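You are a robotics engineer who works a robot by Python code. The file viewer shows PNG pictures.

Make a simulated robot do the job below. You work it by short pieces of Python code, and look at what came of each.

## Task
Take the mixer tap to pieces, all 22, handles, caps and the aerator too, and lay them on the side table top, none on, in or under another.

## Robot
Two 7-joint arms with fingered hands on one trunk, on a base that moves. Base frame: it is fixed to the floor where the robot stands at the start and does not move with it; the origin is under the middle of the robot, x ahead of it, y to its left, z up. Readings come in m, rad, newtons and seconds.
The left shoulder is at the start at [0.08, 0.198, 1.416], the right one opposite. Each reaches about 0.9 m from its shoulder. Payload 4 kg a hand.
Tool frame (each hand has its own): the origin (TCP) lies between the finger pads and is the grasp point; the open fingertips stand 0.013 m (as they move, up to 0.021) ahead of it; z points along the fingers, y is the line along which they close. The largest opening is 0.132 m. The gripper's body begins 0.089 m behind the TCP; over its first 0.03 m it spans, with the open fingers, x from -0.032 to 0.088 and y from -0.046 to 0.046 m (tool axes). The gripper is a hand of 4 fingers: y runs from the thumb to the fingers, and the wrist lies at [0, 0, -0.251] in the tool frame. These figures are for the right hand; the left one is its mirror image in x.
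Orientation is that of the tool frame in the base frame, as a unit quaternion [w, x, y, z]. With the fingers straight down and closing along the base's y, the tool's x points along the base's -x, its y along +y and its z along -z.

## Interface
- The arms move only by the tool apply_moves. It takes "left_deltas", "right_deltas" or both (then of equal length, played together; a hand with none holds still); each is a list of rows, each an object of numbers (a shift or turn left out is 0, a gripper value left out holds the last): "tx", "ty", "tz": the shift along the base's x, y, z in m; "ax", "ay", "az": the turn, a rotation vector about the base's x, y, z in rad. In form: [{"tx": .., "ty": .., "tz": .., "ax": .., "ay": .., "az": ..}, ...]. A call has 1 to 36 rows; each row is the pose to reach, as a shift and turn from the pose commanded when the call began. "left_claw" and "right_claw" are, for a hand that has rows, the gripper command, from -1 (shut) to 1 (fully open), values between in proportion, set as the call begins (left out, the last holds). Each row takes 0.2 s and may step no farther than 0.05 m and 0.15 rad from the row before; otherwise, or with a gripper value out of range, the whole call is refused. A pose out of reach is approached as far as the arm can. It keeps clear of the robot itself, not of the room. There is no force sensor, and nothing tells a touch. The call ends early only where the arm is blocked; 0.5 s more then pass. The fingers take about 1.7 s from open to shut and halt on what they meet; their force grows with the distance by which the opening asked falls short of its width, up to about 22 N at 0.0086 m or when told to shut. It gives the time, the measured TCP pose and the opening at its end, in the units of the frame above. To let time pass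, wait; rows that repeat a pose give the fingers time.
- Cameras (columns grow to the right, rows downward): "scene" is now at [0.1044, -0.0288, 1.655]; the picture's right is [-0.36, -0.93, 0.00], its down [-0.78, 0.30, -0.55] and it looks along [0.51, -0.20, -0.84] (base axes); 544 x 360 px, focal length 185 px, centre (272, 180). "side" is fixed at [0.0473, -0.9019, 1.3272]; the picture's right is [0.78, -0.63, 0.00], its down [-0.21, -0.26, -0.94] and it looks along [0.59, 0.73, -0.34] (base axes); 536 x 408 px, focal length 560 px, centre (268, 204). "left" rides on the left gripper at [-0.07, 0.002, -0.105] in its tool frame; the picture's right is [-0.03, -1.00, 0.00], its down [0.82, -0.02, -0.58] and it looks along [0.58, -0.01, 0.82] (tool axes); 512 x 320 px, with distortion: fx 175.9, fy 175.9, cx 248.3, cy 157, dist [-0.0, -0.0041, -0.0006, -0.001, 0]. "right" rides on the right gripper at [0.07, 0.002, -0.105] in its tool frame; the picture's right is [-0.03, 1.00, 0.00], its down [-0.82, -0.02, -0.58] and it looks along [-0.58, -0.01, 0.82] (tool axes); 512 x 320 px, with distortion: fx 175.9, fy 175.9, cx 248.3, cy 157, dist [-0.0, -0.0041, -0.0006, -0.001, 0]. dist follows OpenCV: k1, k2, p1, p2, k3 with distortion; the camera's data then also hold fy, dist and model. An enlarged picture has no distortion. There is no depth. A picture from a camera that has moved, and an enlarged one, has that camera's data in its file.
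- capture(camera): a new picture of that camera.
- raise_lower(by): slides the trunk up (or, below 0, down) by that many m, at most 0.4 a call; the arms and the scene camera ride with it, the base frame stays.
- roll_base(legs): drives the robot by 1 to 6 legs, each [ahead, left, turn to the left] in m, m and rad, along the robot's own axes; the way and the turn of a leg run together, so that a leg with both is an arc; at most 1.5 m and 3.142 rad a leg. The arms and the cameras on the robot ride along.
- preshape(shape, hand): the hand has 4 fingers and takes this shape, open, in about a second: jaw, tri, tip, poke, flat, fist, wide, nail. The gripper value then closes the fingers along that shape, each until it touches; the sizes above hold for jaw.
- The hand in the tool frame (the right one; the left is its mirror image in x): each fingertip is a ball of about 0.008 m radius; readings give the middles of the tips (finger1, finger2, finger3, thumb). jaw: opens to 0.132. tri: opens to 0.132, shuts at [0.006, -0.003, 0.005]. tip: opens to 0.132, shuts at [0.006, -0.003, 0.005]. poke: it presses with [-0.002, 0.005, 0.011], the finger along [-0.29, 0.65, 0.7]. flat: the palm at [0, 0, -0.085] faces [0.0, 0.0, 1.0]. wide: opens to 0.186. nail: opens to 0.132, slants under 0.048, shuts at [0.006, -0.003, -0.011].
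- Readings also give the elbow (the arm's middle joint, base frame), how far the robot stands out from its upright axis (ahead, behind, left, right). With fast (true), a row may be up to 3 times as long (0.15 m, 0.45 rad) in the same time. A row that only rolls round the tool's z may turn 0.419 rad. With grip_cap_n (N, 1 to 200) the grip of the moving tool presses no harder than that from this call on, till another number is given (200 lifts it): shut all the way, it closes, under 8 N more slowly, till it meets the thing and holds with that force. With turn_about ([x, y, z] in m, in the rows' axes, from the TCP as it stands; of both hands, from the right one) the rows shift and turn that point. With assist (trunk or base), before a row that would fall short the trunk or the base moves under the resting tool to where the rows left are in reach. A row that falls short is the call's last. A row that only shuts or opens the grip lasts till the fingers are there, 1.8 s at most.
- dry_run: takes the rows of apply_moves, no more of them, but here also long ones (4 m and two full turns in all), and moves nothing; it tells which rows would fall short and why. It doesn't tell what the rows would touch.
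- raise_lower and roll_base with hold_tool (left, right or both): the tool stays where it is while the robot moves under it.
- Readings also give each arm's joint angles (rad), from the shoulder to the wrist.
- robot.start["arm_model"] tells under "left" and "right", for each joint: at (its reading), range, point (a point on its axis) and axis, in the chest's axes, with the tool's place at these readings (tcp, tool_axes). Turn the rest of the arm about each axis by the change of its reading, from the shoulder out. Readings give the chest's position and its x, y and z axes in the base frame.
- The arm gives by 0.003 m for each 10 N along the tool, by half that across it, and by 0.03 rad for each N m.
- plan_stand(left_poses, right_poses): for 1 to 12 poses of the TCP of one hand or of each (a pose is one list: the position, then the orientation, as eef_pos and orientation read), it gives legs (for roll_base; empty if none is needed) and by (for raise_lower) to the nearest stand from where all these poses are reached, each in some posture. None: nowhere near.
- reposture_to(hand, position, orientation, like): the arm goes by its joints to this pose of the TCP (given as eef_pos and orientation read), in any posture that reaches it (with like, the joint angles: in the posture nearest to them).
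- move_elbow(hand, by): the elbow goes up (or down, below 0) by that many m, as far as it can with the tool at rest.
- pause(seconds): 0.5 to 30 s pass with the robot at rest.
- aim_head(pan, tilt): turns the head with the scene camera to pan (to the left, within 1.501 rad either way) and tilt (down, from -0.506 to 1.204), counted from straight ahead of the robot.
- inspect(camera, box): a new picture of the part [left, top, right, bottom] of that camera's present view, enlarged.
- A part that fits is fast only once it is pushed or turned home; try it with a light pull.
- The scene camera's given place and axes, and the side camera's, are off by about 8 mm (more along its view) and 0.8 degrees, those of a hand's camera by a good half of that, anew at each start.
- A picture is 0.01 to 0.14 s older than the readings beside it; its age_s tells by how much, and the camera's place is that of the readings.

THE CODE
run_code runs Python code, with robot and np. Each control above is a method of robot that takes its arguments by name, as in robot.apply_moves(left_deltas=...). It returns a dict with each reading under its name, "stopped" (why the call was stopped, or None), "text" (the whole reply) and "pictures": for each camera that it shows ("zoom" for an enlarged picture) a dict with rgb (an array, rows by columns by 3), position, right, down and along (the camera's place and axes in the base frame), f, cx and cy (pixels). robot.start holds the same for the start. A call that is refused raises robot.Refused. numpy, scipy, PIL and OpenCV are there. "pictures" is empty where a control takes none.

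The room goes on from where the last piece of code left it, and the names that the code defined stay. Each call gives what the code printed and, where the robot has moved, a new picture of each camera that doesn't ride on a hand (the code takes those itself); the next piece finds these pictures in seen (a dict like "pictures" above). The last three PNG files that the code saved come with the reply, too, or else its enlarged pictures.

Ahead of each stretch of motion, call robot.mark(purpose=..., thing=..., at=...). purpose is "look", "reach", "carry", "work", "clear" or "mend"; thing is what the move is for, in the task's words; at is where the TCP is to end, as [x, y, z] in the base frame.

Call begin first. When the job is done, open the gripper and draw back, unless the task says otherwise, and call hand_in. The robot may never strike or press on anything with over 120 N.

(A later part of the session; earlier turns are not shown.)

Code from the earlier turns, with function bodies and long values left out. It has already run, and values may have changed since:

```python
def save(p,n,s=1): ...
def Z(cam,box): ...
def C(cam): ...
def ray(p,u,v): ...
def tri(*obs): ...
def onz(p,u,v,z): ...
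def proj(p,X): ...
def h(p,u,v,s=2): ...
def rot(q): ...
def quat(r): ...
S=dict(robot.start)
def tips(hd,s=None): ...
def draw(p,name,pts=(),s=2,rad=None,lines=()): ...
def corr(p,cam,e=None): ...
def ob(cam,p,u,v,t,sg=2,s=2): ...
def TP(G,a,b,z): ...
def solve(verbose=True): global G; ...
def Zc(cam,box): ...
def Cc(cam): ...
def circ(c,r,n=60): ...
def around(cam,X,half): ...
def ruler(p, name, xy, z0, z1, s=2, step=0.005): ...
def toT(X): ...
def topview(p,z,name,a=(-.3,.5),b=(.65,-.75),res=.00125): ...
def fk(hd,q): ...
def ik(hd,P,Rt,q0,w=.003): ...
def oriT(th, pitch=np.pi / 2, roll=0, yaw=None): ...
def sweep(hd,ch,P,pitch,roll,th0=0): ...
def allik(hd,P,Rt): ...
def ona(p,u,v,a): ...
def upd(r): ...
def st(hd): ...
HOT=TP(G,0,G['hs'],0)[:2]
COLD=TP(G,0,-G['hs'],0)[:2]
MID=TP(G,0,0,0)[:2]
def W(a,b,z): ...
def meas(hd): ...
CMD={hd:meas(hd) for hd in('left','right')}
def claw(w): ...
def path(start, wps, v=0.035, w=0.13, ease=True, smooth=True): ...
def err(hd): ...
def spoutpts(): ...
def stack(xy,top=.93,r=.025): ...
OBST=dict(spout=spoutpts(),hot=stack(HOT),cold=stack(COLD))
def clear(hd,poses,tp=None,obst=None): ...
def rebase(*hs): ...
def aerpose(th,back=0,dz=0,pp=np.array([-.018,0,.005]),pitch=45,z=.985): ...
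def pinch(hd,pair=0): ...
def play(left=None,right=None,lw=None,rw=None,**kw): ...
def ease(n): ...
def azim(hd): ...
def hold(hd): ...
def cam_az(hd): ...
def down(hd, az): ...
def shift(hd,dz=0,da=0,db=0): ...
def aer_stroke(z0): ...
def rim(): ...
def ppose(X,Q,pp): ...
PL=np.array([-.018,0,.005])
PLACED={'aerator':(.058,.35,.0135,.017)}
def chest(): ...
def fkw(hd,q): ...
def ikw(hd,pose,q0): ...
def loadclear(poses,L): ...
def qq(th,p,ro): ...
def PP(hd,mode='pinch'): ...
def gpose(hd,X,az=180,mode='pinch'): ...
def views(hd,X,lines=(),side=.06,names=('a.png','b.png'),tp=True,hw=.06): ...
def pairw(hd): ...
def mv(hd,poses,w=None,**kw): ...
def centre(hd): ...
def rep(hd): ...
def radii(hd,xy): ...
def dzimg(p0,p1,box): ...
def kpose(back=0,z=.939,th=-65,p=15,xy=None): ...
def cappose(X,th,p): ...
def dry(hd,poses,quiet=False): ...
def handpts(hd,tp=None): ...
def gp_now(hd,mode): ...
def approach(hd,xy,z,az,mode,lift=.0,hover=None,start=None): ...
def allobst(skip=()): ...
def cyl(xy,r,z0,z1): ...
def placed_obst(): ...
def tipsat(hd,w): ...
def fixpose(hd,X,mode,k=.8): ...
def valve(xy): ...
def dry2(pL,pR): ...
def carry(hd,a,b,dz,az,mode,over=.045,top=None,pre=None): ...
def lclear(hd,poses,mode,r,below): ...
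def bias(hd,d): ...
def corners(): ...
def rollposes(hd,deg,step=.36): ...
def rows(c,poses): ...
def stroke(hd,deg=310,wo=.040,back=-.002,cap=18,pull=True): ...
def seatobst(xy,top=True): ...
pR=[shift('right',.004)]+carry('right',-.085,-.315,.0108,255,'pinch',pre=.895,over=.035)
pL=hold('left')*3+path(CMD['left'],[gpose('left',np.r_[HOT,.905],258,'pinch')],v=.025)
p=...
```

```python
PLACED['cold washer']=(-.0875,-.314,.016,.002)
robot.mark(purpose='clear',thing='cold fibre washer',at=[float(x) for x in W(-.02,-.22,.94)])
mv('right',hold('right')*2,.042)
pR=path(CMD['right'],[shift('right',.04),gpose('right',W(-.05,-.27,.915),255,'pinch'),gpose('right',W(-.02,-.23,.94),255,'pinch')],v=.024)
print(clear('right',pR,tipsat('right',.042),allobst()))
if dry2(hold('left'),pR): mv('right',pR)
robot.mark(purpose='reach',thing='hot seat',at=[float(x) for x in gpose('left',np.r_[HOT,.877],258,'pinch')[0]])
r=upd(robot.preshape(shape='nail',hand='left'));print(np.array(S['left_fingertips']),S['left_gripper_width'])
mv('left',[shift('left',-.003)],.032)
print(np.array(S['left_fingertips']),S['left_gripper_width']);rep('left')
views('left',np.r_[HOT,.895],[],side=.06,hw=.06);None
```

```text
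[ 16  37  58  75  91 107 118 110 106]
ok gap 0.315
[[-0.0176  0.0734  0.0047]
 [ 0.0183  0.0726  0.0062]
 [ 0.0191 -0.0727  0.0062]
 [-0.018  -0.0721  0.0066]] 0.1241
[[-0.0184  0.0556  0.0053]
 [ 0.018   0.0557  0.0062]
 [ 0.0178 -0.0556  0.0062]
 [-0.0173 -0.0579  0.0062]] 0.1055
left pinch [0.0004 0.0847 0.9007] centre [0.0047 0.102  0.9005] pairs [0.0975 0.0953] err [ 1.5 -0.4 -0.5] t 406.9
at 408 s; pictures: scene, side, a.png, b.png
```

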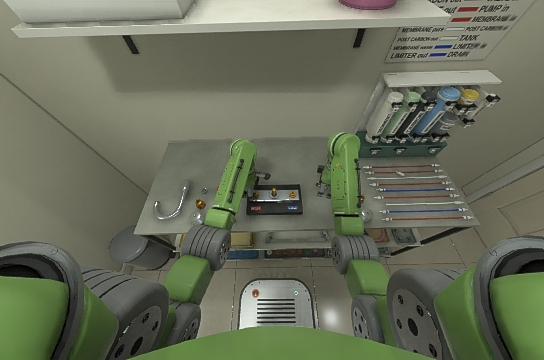

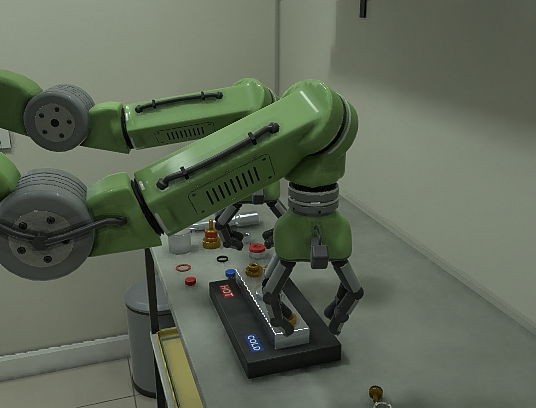

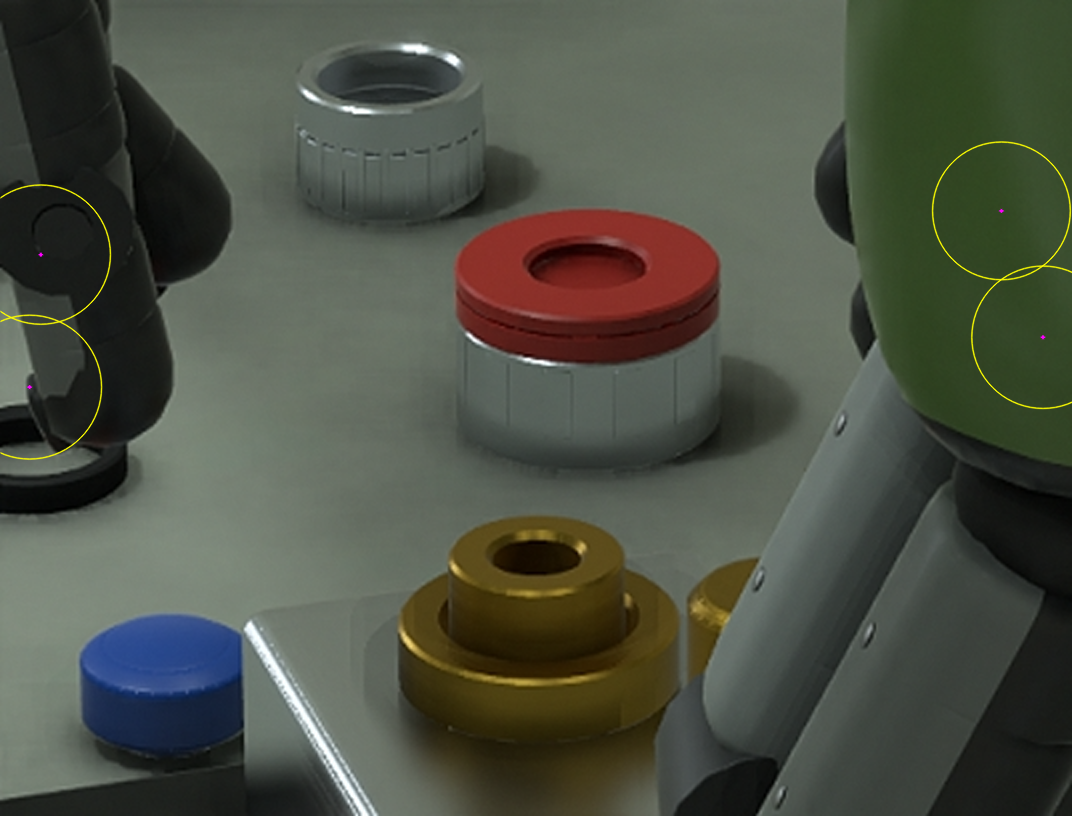

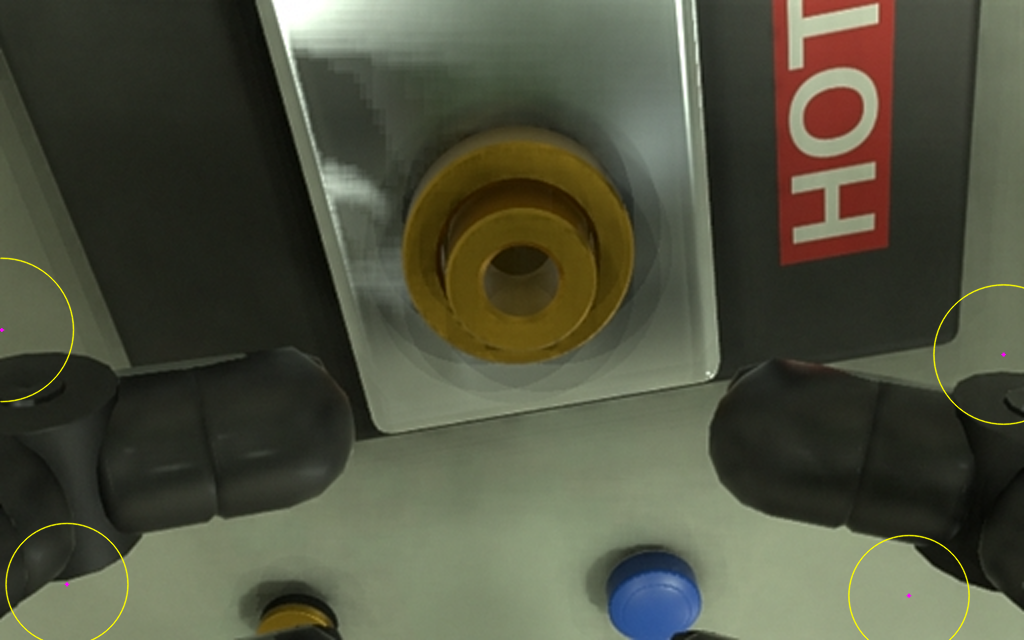

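```python
r=upd(robot.pause(seconds=.5))
print(np.array(S['left_fingertips']),S['left_gripper_width']);rep('left');print(toT(tips('left')[0]),toT(tips('left')[3]))
views('left',np.r_[HOT,.90],[],side=.06,hw=.06);None
```

```text
[[-0.0177  0.0208 -0.0128]
 [ 0.0182  0.0217 -0.012 ]
 [ 0.0183 -0.0216 -0.0117]
 [-0.0183 -0.0233 -0.0117]] 0.0311
left pinch [-0.      0.0843  0.9186] centre [0.0045 0.1019 0.9185] pairs [0.0281 0.0273] err [ 1.3 -0.6 -0.6] t 408.5
[0.0216 0.0799 0.9191] [-0.0216  0.0888  0.918 ]
at 408 s; pictures: scene, side, a.png, b.png
```

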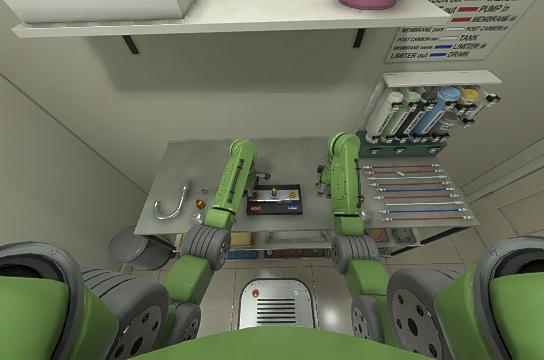

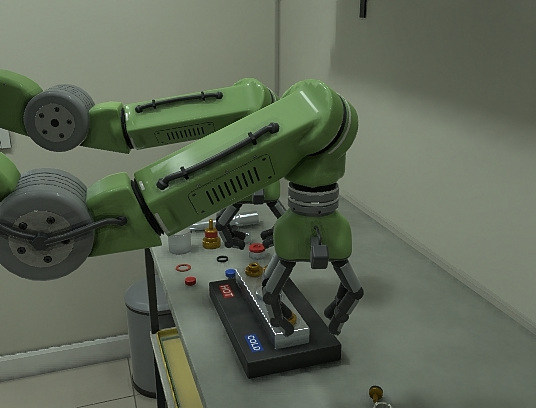

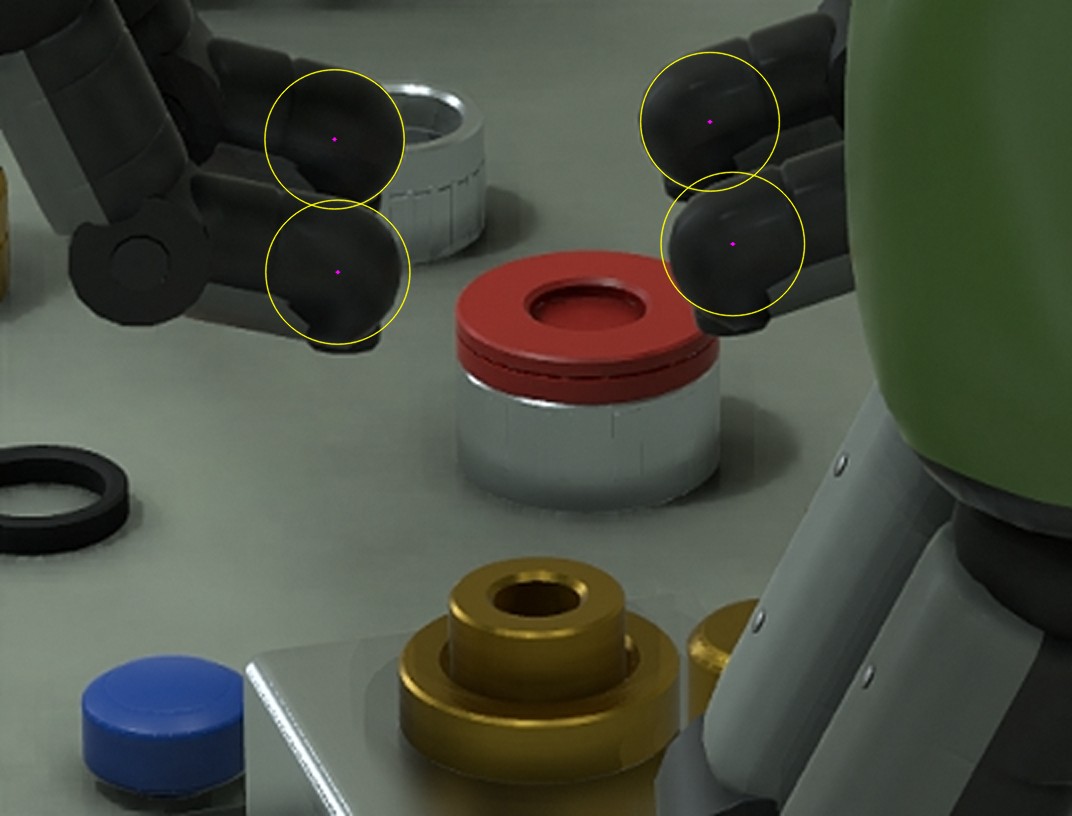

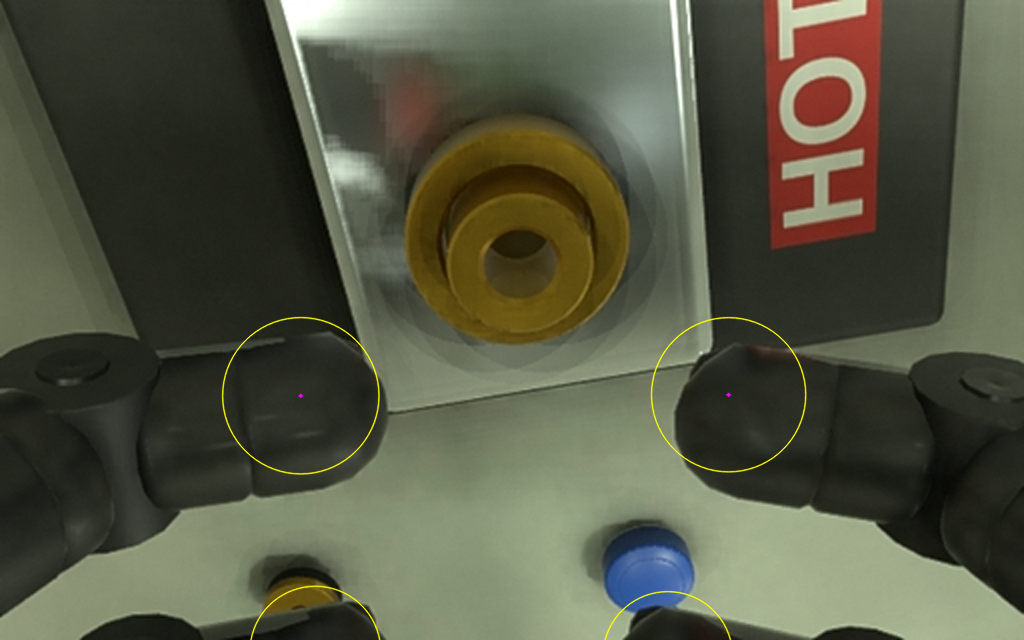

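```python
dzz=.8790-pinch('left')[2]
mv('left',path(CMD['left'],[shift('left',dzz,0,.0003)],v=.012))
rep('left')
views('left',np.r_[HOT,.876],[],side=.04,hw=.04,tp=False);None
```

```text
left pinch [0.0008 0.0852 0.8774] centre [0.0046 0.1029 0.8774] pairs [0.0324 0.0326] err [ 1.1  0.3 -1.1] t 410.0
at 410 s; pictures: scene, side, a.png, b.png
```

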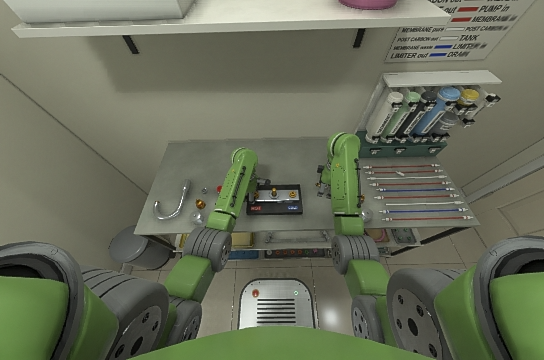

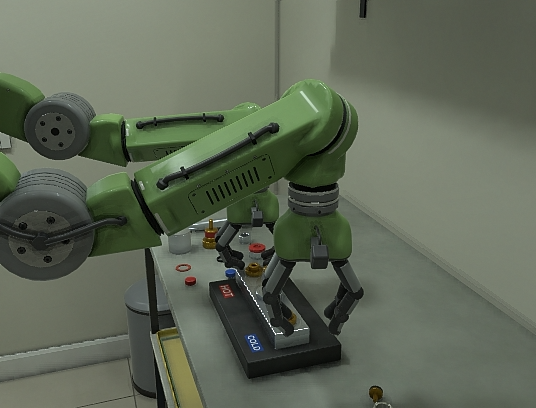

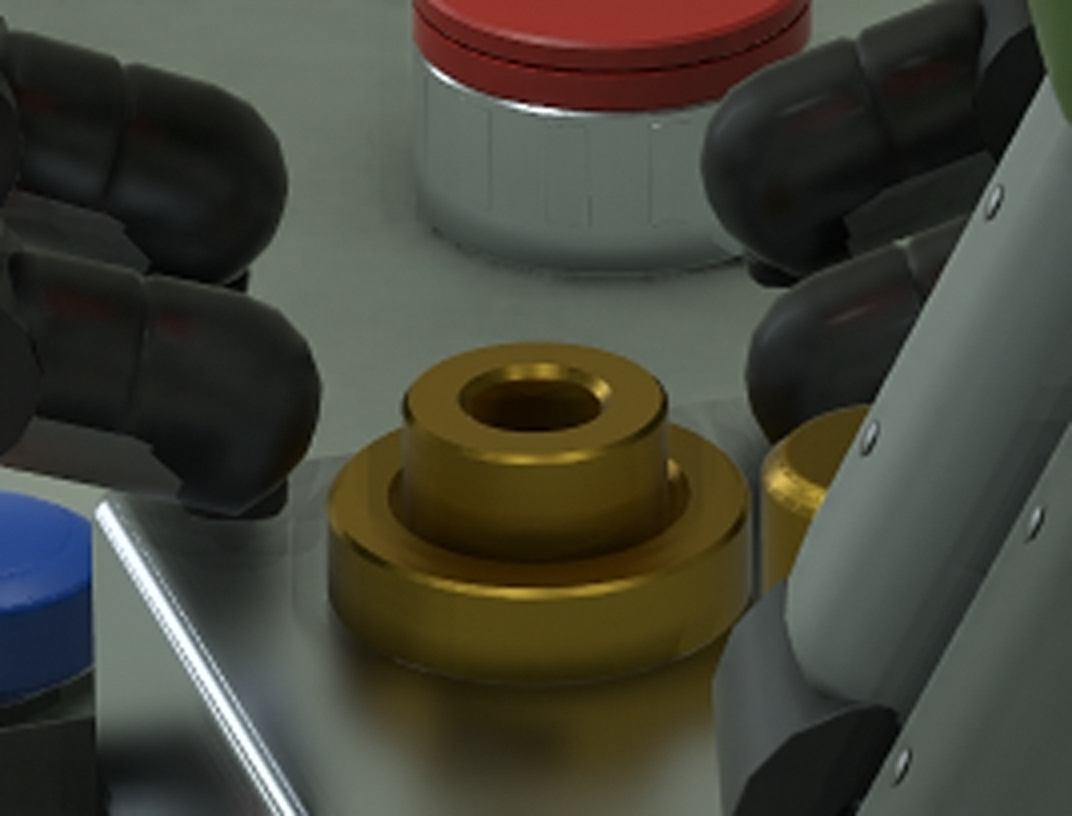

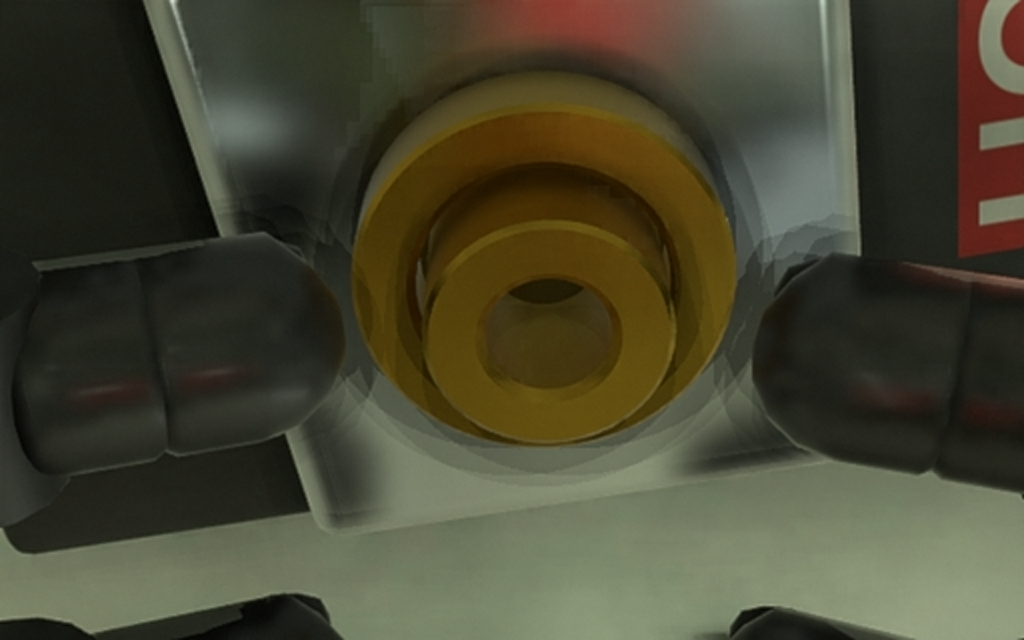

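```python
c=shift('left',.0011,-.0002,-.001)
mv('left',[c]*7,0,grip_cap_n=8)
rep('left')
views('left',np.r_[HOT,.876],[],side=.04,hw=.04,tp=False,names=('c.png','x.png'))
mv('left',[shift('left',z) for z in(.002,.004,.006)])
rep('left')
views('left',np.r_[HOT,.876],[],side=.04,hw=.04,tp=False);None
```

```text
left pinch [-0.0005  0.085   0.8802] centre [0.003  0.1027 0.8807] pairs [ 0.0149 -0.0021] err [-0.5  1.   0.6] t 411.9
left pinch [-0.0019  0.086   0.8846] centre [0.002  0.1035 0.8854] pairs [ 0.0128 -0.0031] err [-0.7  1.4 -0.2] t 412.9
at 413 s; pictures: scene, side, x.png, a.png, b.png
```

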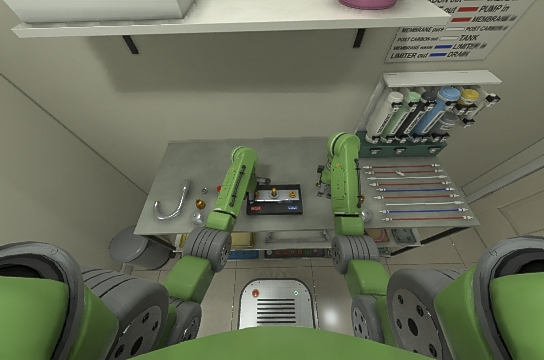

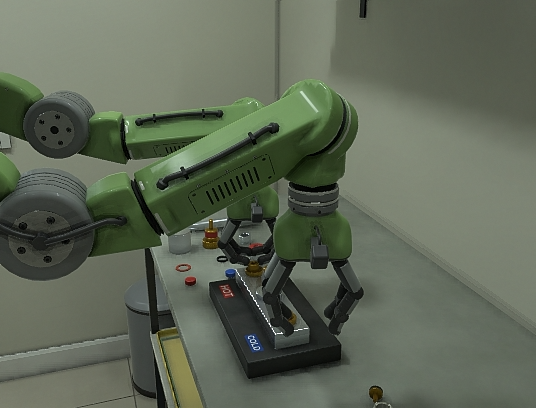

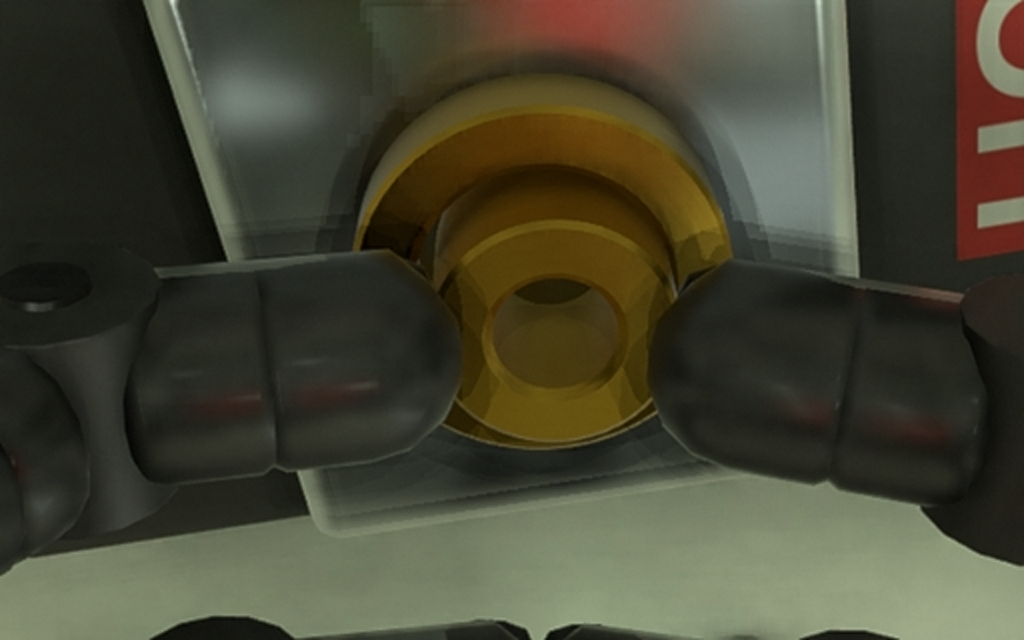

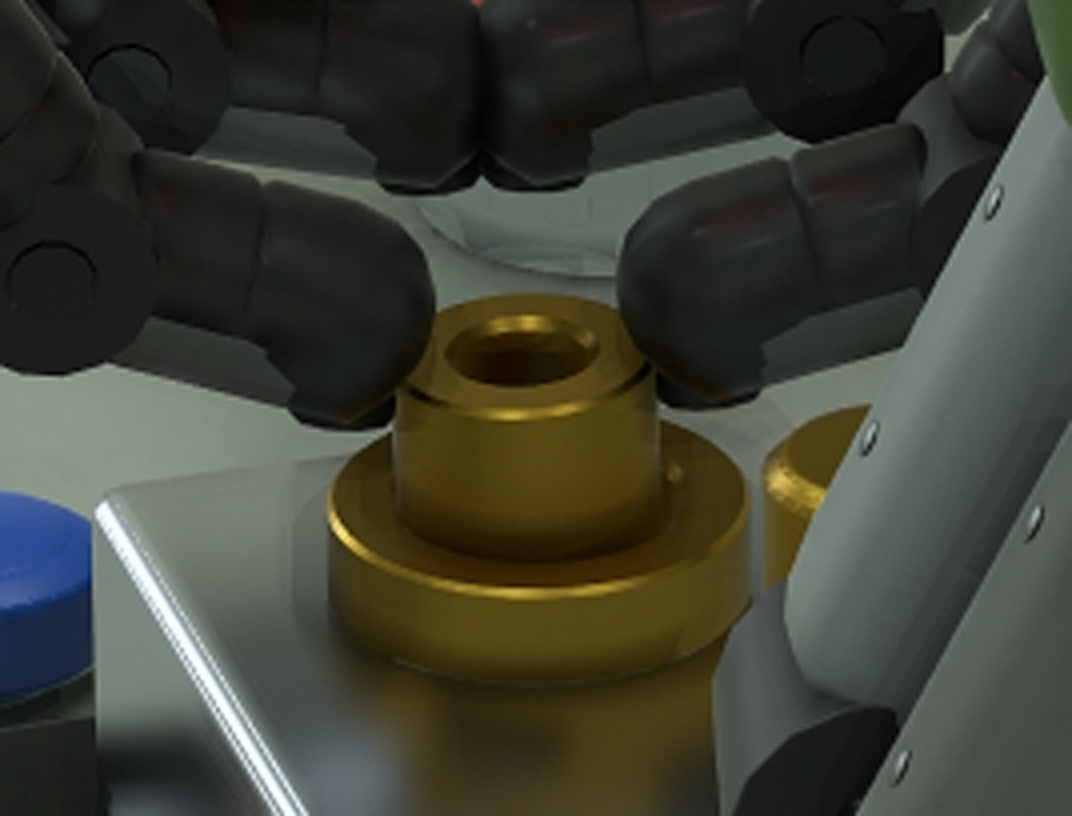

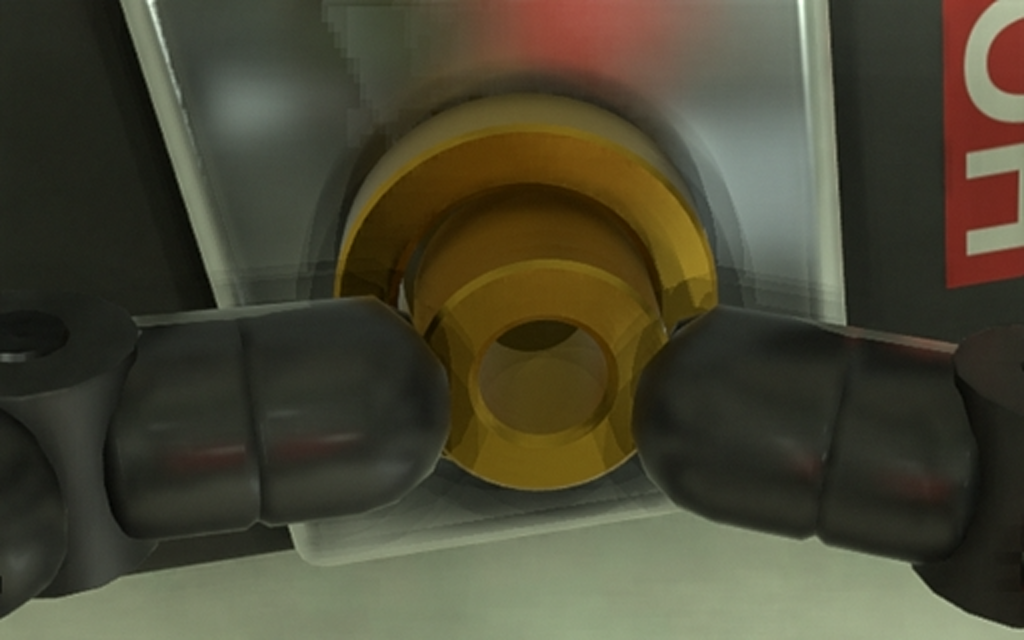

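```python
robot.mark(purpose='carry',thing='hot seat',at=[float(x) for x in shift('left',.018)[0]])
mv('left',[shift('left',z,.0008,-.0005) for z in(.004,.011,.018)])
rep('left')
views('left',np.r_[HOT,.884],[],side=.04,hw=.04,tp=False)
p=around('side',np.r_[HOT,.884],.04);X=pinch('left');ruler(p,'c.png',X[:2],.87,.91)
```

```text
left pinch [-0.0005  0.0841  0.9022] centre [0.0034 0.1015 0.903 ] pairs [ 0.0128 -0.0031] err [-0.1 -0.  -0.6] t 413.9
at 414 s; pictures: scene, side, a.png, b.png, c.png
```

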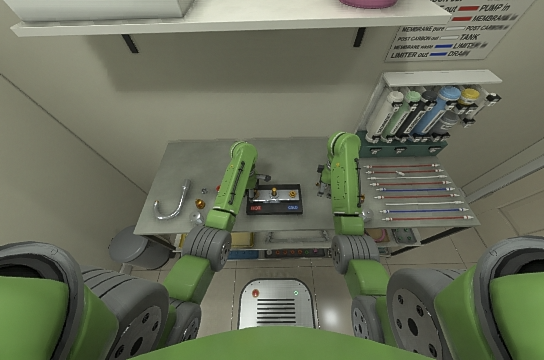

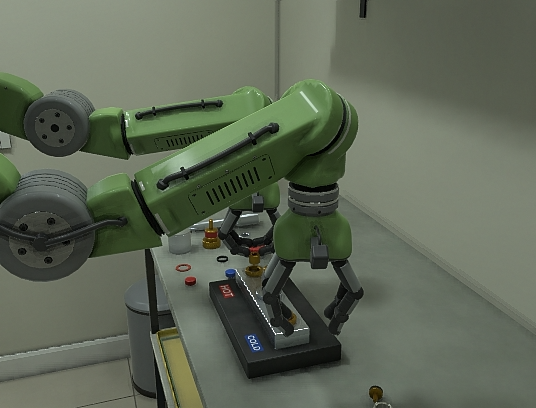

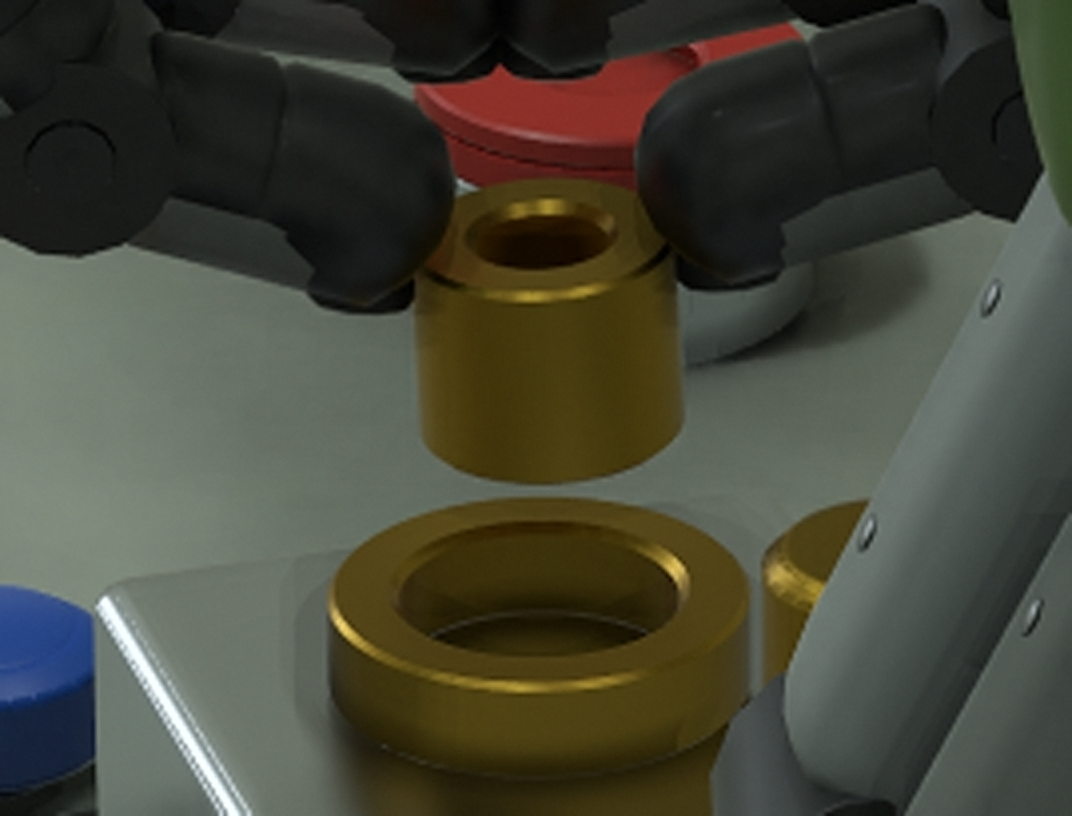

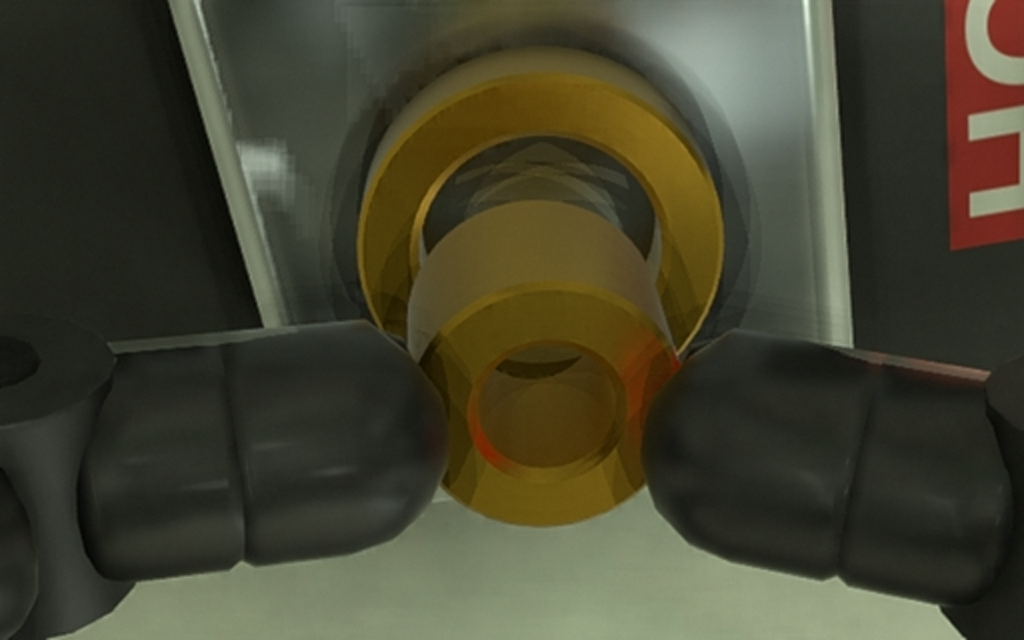

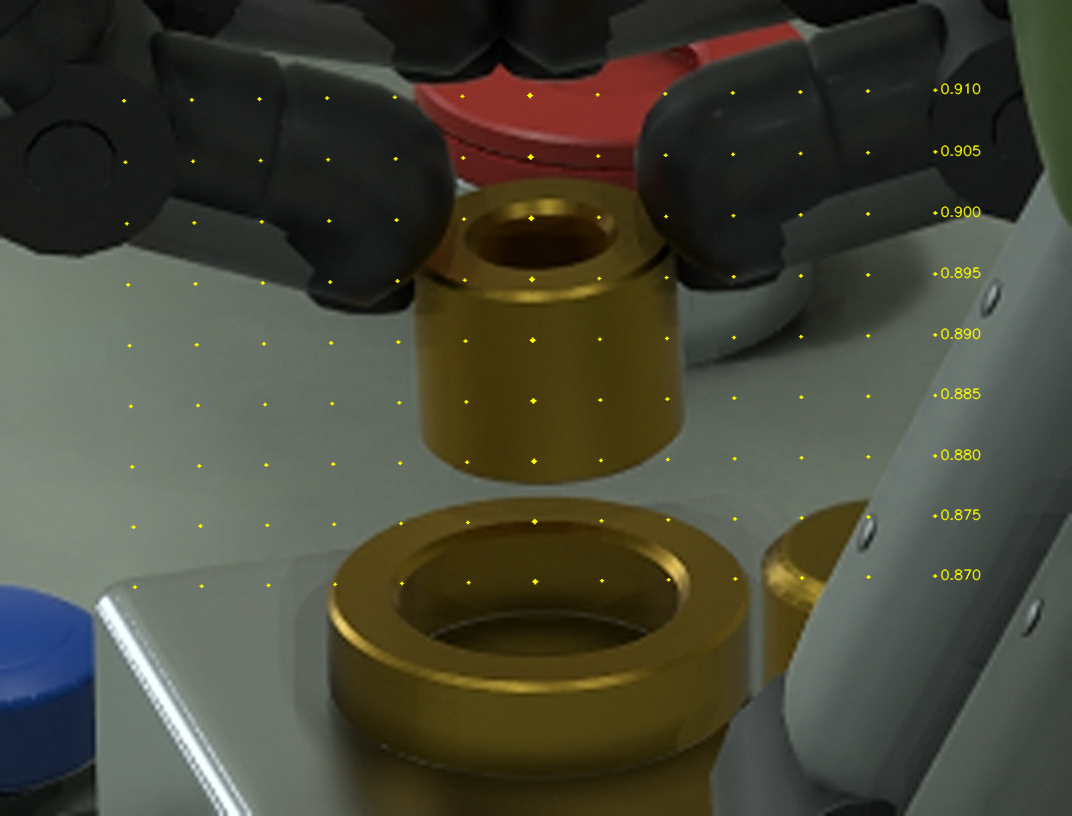

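```python
OBST['hot']=cyl(HOT,.016,.861,.869)
DZS=gp_now('left','pinch')[2]-.8827   # nominal pinch point over the seat's bottom
print(DZS)
pL=carry('left',-.058,.226,DZS+.0008,258,'pinch',over=.03)
print([toT(p[0]+p[1].apply(PL)).round(3).tolist() for p in pL])
pR=hold('right')*2+path(CMD['right'],[gpose('right',np.r_[COLD,.897],255,'pinch')],v=.028)
print(len(pR),clear('right',pR,tipsat('right',.042),allobst()),clear('right',pR[-1:],tipsat('right',.13),allobst()))
if dry2(pL,pR):
    robot.mark(purpose='carry',thing='hot seat to the table; right hand over the cold seat',at=[float(x) for x in pL[-1][0]])
    play(left=pL,right=pR)
    rep('left');rep('right')
    p=around('left',pinch('left'),.05);draw(p,'b.png')
    p=around('side',pinch('left'),.05);draw(p,'a.png')
```

```text
0.004830751072746775
[[-0.008, 0.104, 0.889], [-0.022, 0.139, 0.89], [-0.036, 0.173, 0.886], [-0.048, 0.202, 0.865], [-0.057, 0.222, 0.835], [-0.058, 0.226, 0.821], [-0.058, 0.226, 0.812], [-0.058, 0.226, 0.807]]
9 [106 106  93  73  53  36  27  24  21] [45]
ok gap 0.316
left pinch [-0.0581  0.2277  0.8229] centre [-0.0542  0.2451  0.8237] pairs [ 0.0128 -0.0031] err [0.9 1.  1. ] t 416.7
right pinch [-0.0007 -0.0849  0.8972] centre [ 0.004  -0.0678  0.8972] pairs [0.0419 0.0423] err [-1.1 -0.4  0.1] t 416.7
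at 417 s; pictures: scene, side, b.png, a.png
```

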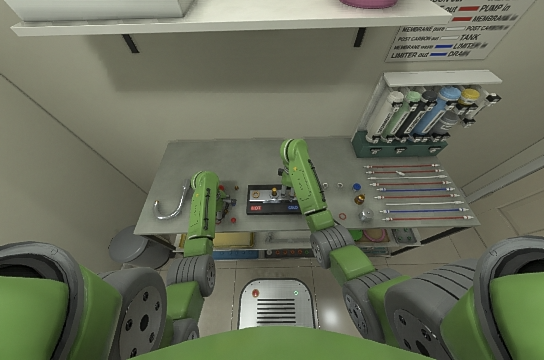

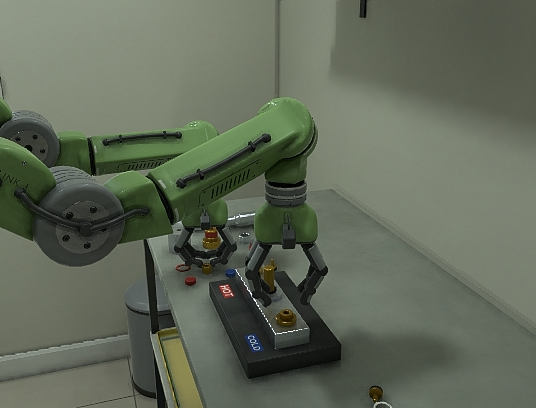

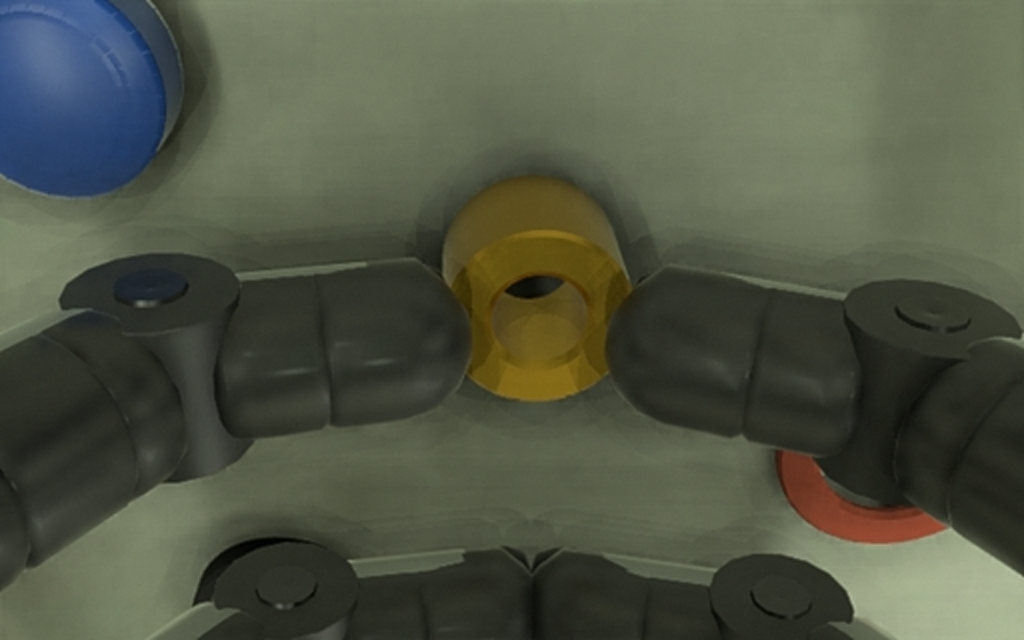

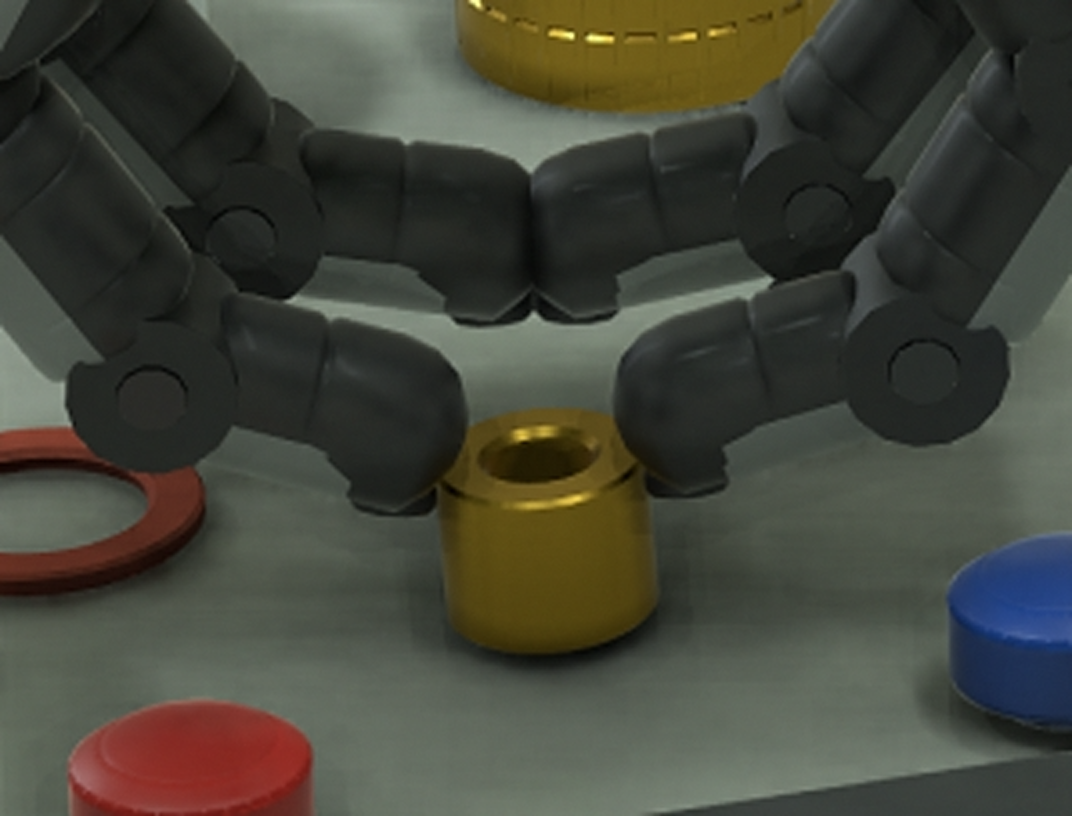

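```python
PLACED['hot seat']=(-.058,.2275,.010,.016)
robot.mark(purpose='clear',thing='hot seat',at=[float(x) for x in W(-.03,.2,.92)])
mv('left',[shift('left',-.0012)]*2,.034,grip_cap_n=8)
robot.mark(purpose='reach',thing='cold seat',at=[float(x) for x in gpose('right',np.r_[COLD,.862],255,'pinch')[0]])
r=upd(robot.preshape(shape='nail',hand='right'))
pL=path(CMD['left'],[shift('left',.04),gpose('left',W(-.04,.215,.895),258,'pinch'),gpose('left',W(-.02,.20,.92),258,'pinch')],v=.014)
pR=hold('right')*6+path(CMD['right'],[gpose('right',np.r_[COLD,.8720],255,'pinch')],v=.007)
print(len(pL),len(pR))
if dry2(pL,pR): play(left=pL,right=pR,rw=.031,grip_cap_n=8)
rep('right');print(np.array(S['right_fingertips']))
views('right',np.r_[COLD,.876],[],side=.04,hw=.04,tp=False);None
```

```text
11 11
ok gap 0.286
right pinch [-0.0007 -0.0836  0.8868] centre [ 0.0035 -0.0663  0.8868] pairs [0.0311 0.0293] err [-1.4  0.7 -1.1] t 421.5
[[ 0.0176  0.0229 -0.0111]
 [-0.0183  0.0229 -0.0111]
 [-0.0181 -0.0224 -0.0108]
 [ 0.0172 -0.0242 -0.0106]]
at 421 s; pictures: scene, side, a.png, b.png
```

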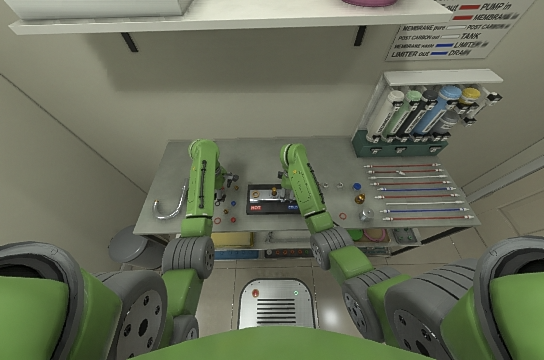

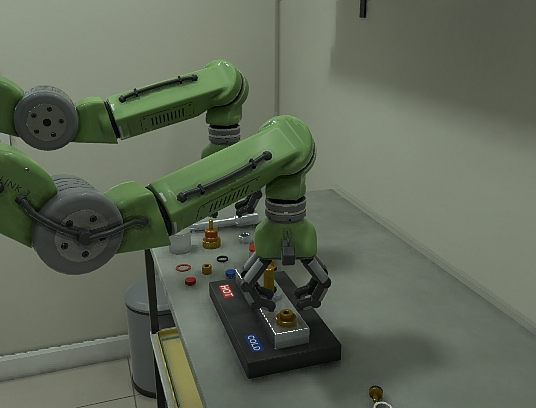

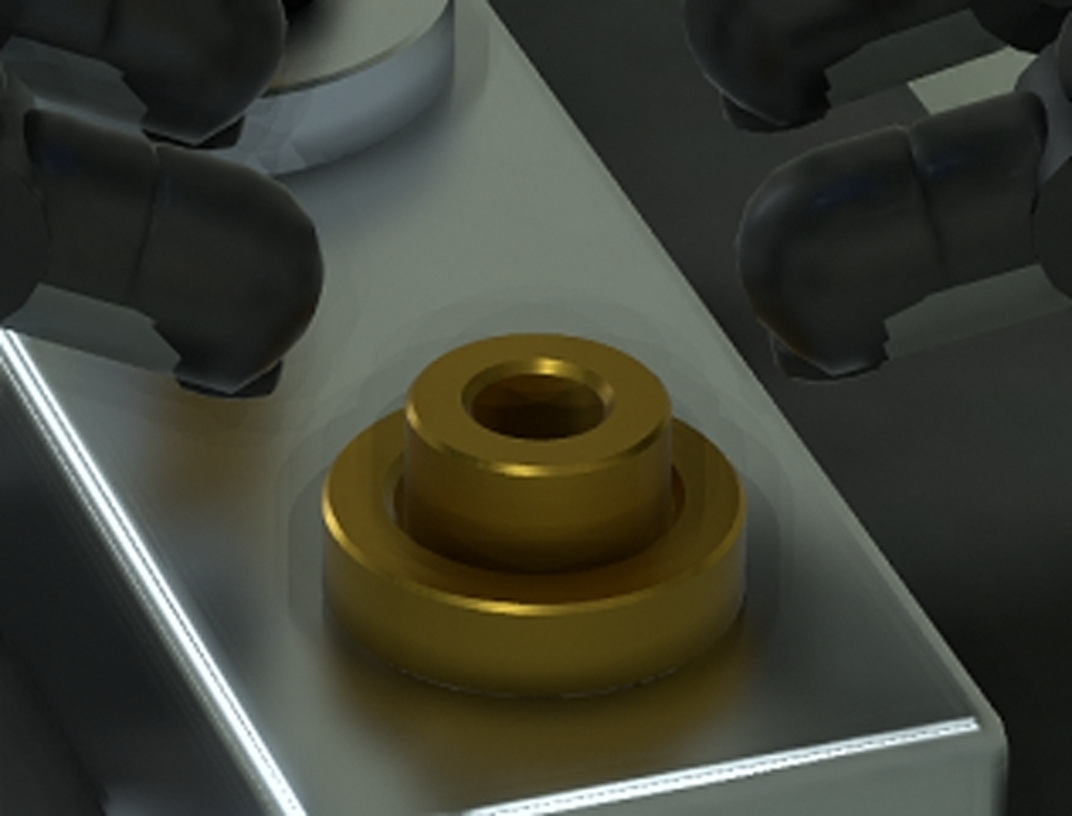

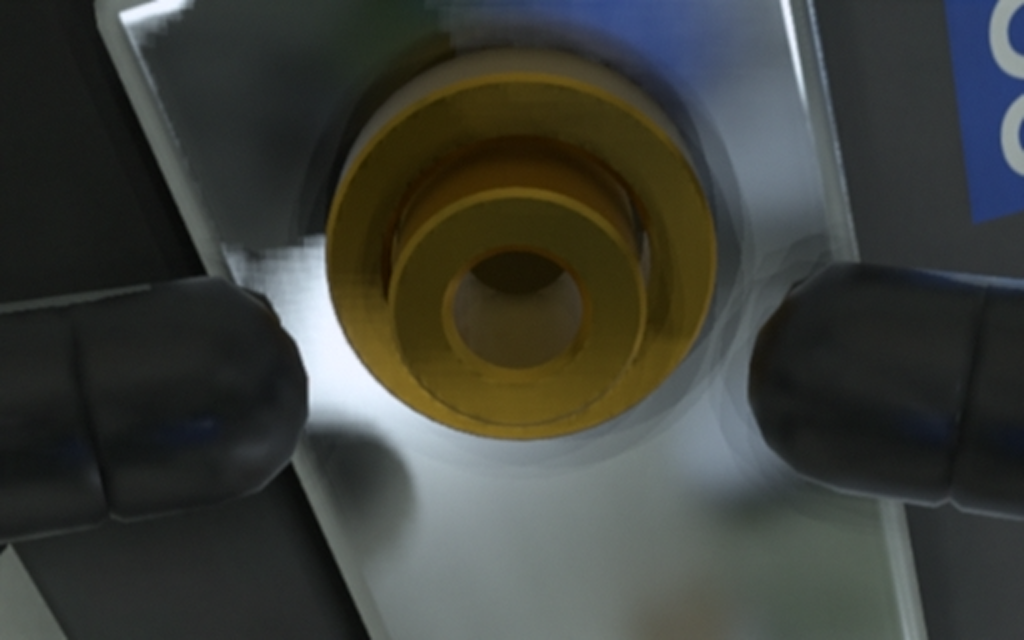

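```python
c=shift('right',-.0094,.0003,-.0011)
mv('right',[shift('right',-.006,.0003,-.0011),c])
rep('right')
mv('right',[c]*6,0,grip_cap_n=8)
robot.mark(purpose='carry',thing='cold seat',at=[float(x) for x in shift('right',.022)[0]])
mv('right',[shift('right',z) for z in(.002,.006,.013,.022)])
rep('right')
views('right',np.r_[COLD,.884],[],side=.04,hw=.04,tp=False)
p=around('side',np.r_[COLD,.884],.04);X=pinch('right');ruler(p,'a.png',X[:2],.87,.91)
p=around('scene',np.r_[MID,.87],.04);draw(p,'c.png')
```

```text
right pinch [-0.0006 -0.0866  0.8787] centre [ 0.0036 -0.0693  0.8787] pairs [0.0311 0.0293] err [-1.6 -1.3  0.2] t 422.4
right pinch [-0.0017 -0.0861  0.8996] centre [ 0.0027 -0.0687  0.9001] pairs [ 0.0127 -0.0046] err [-2.4  0.  -0. ] t 425.5
at 425 s; pictures: scene, side, b.png, a.png, c.png
```

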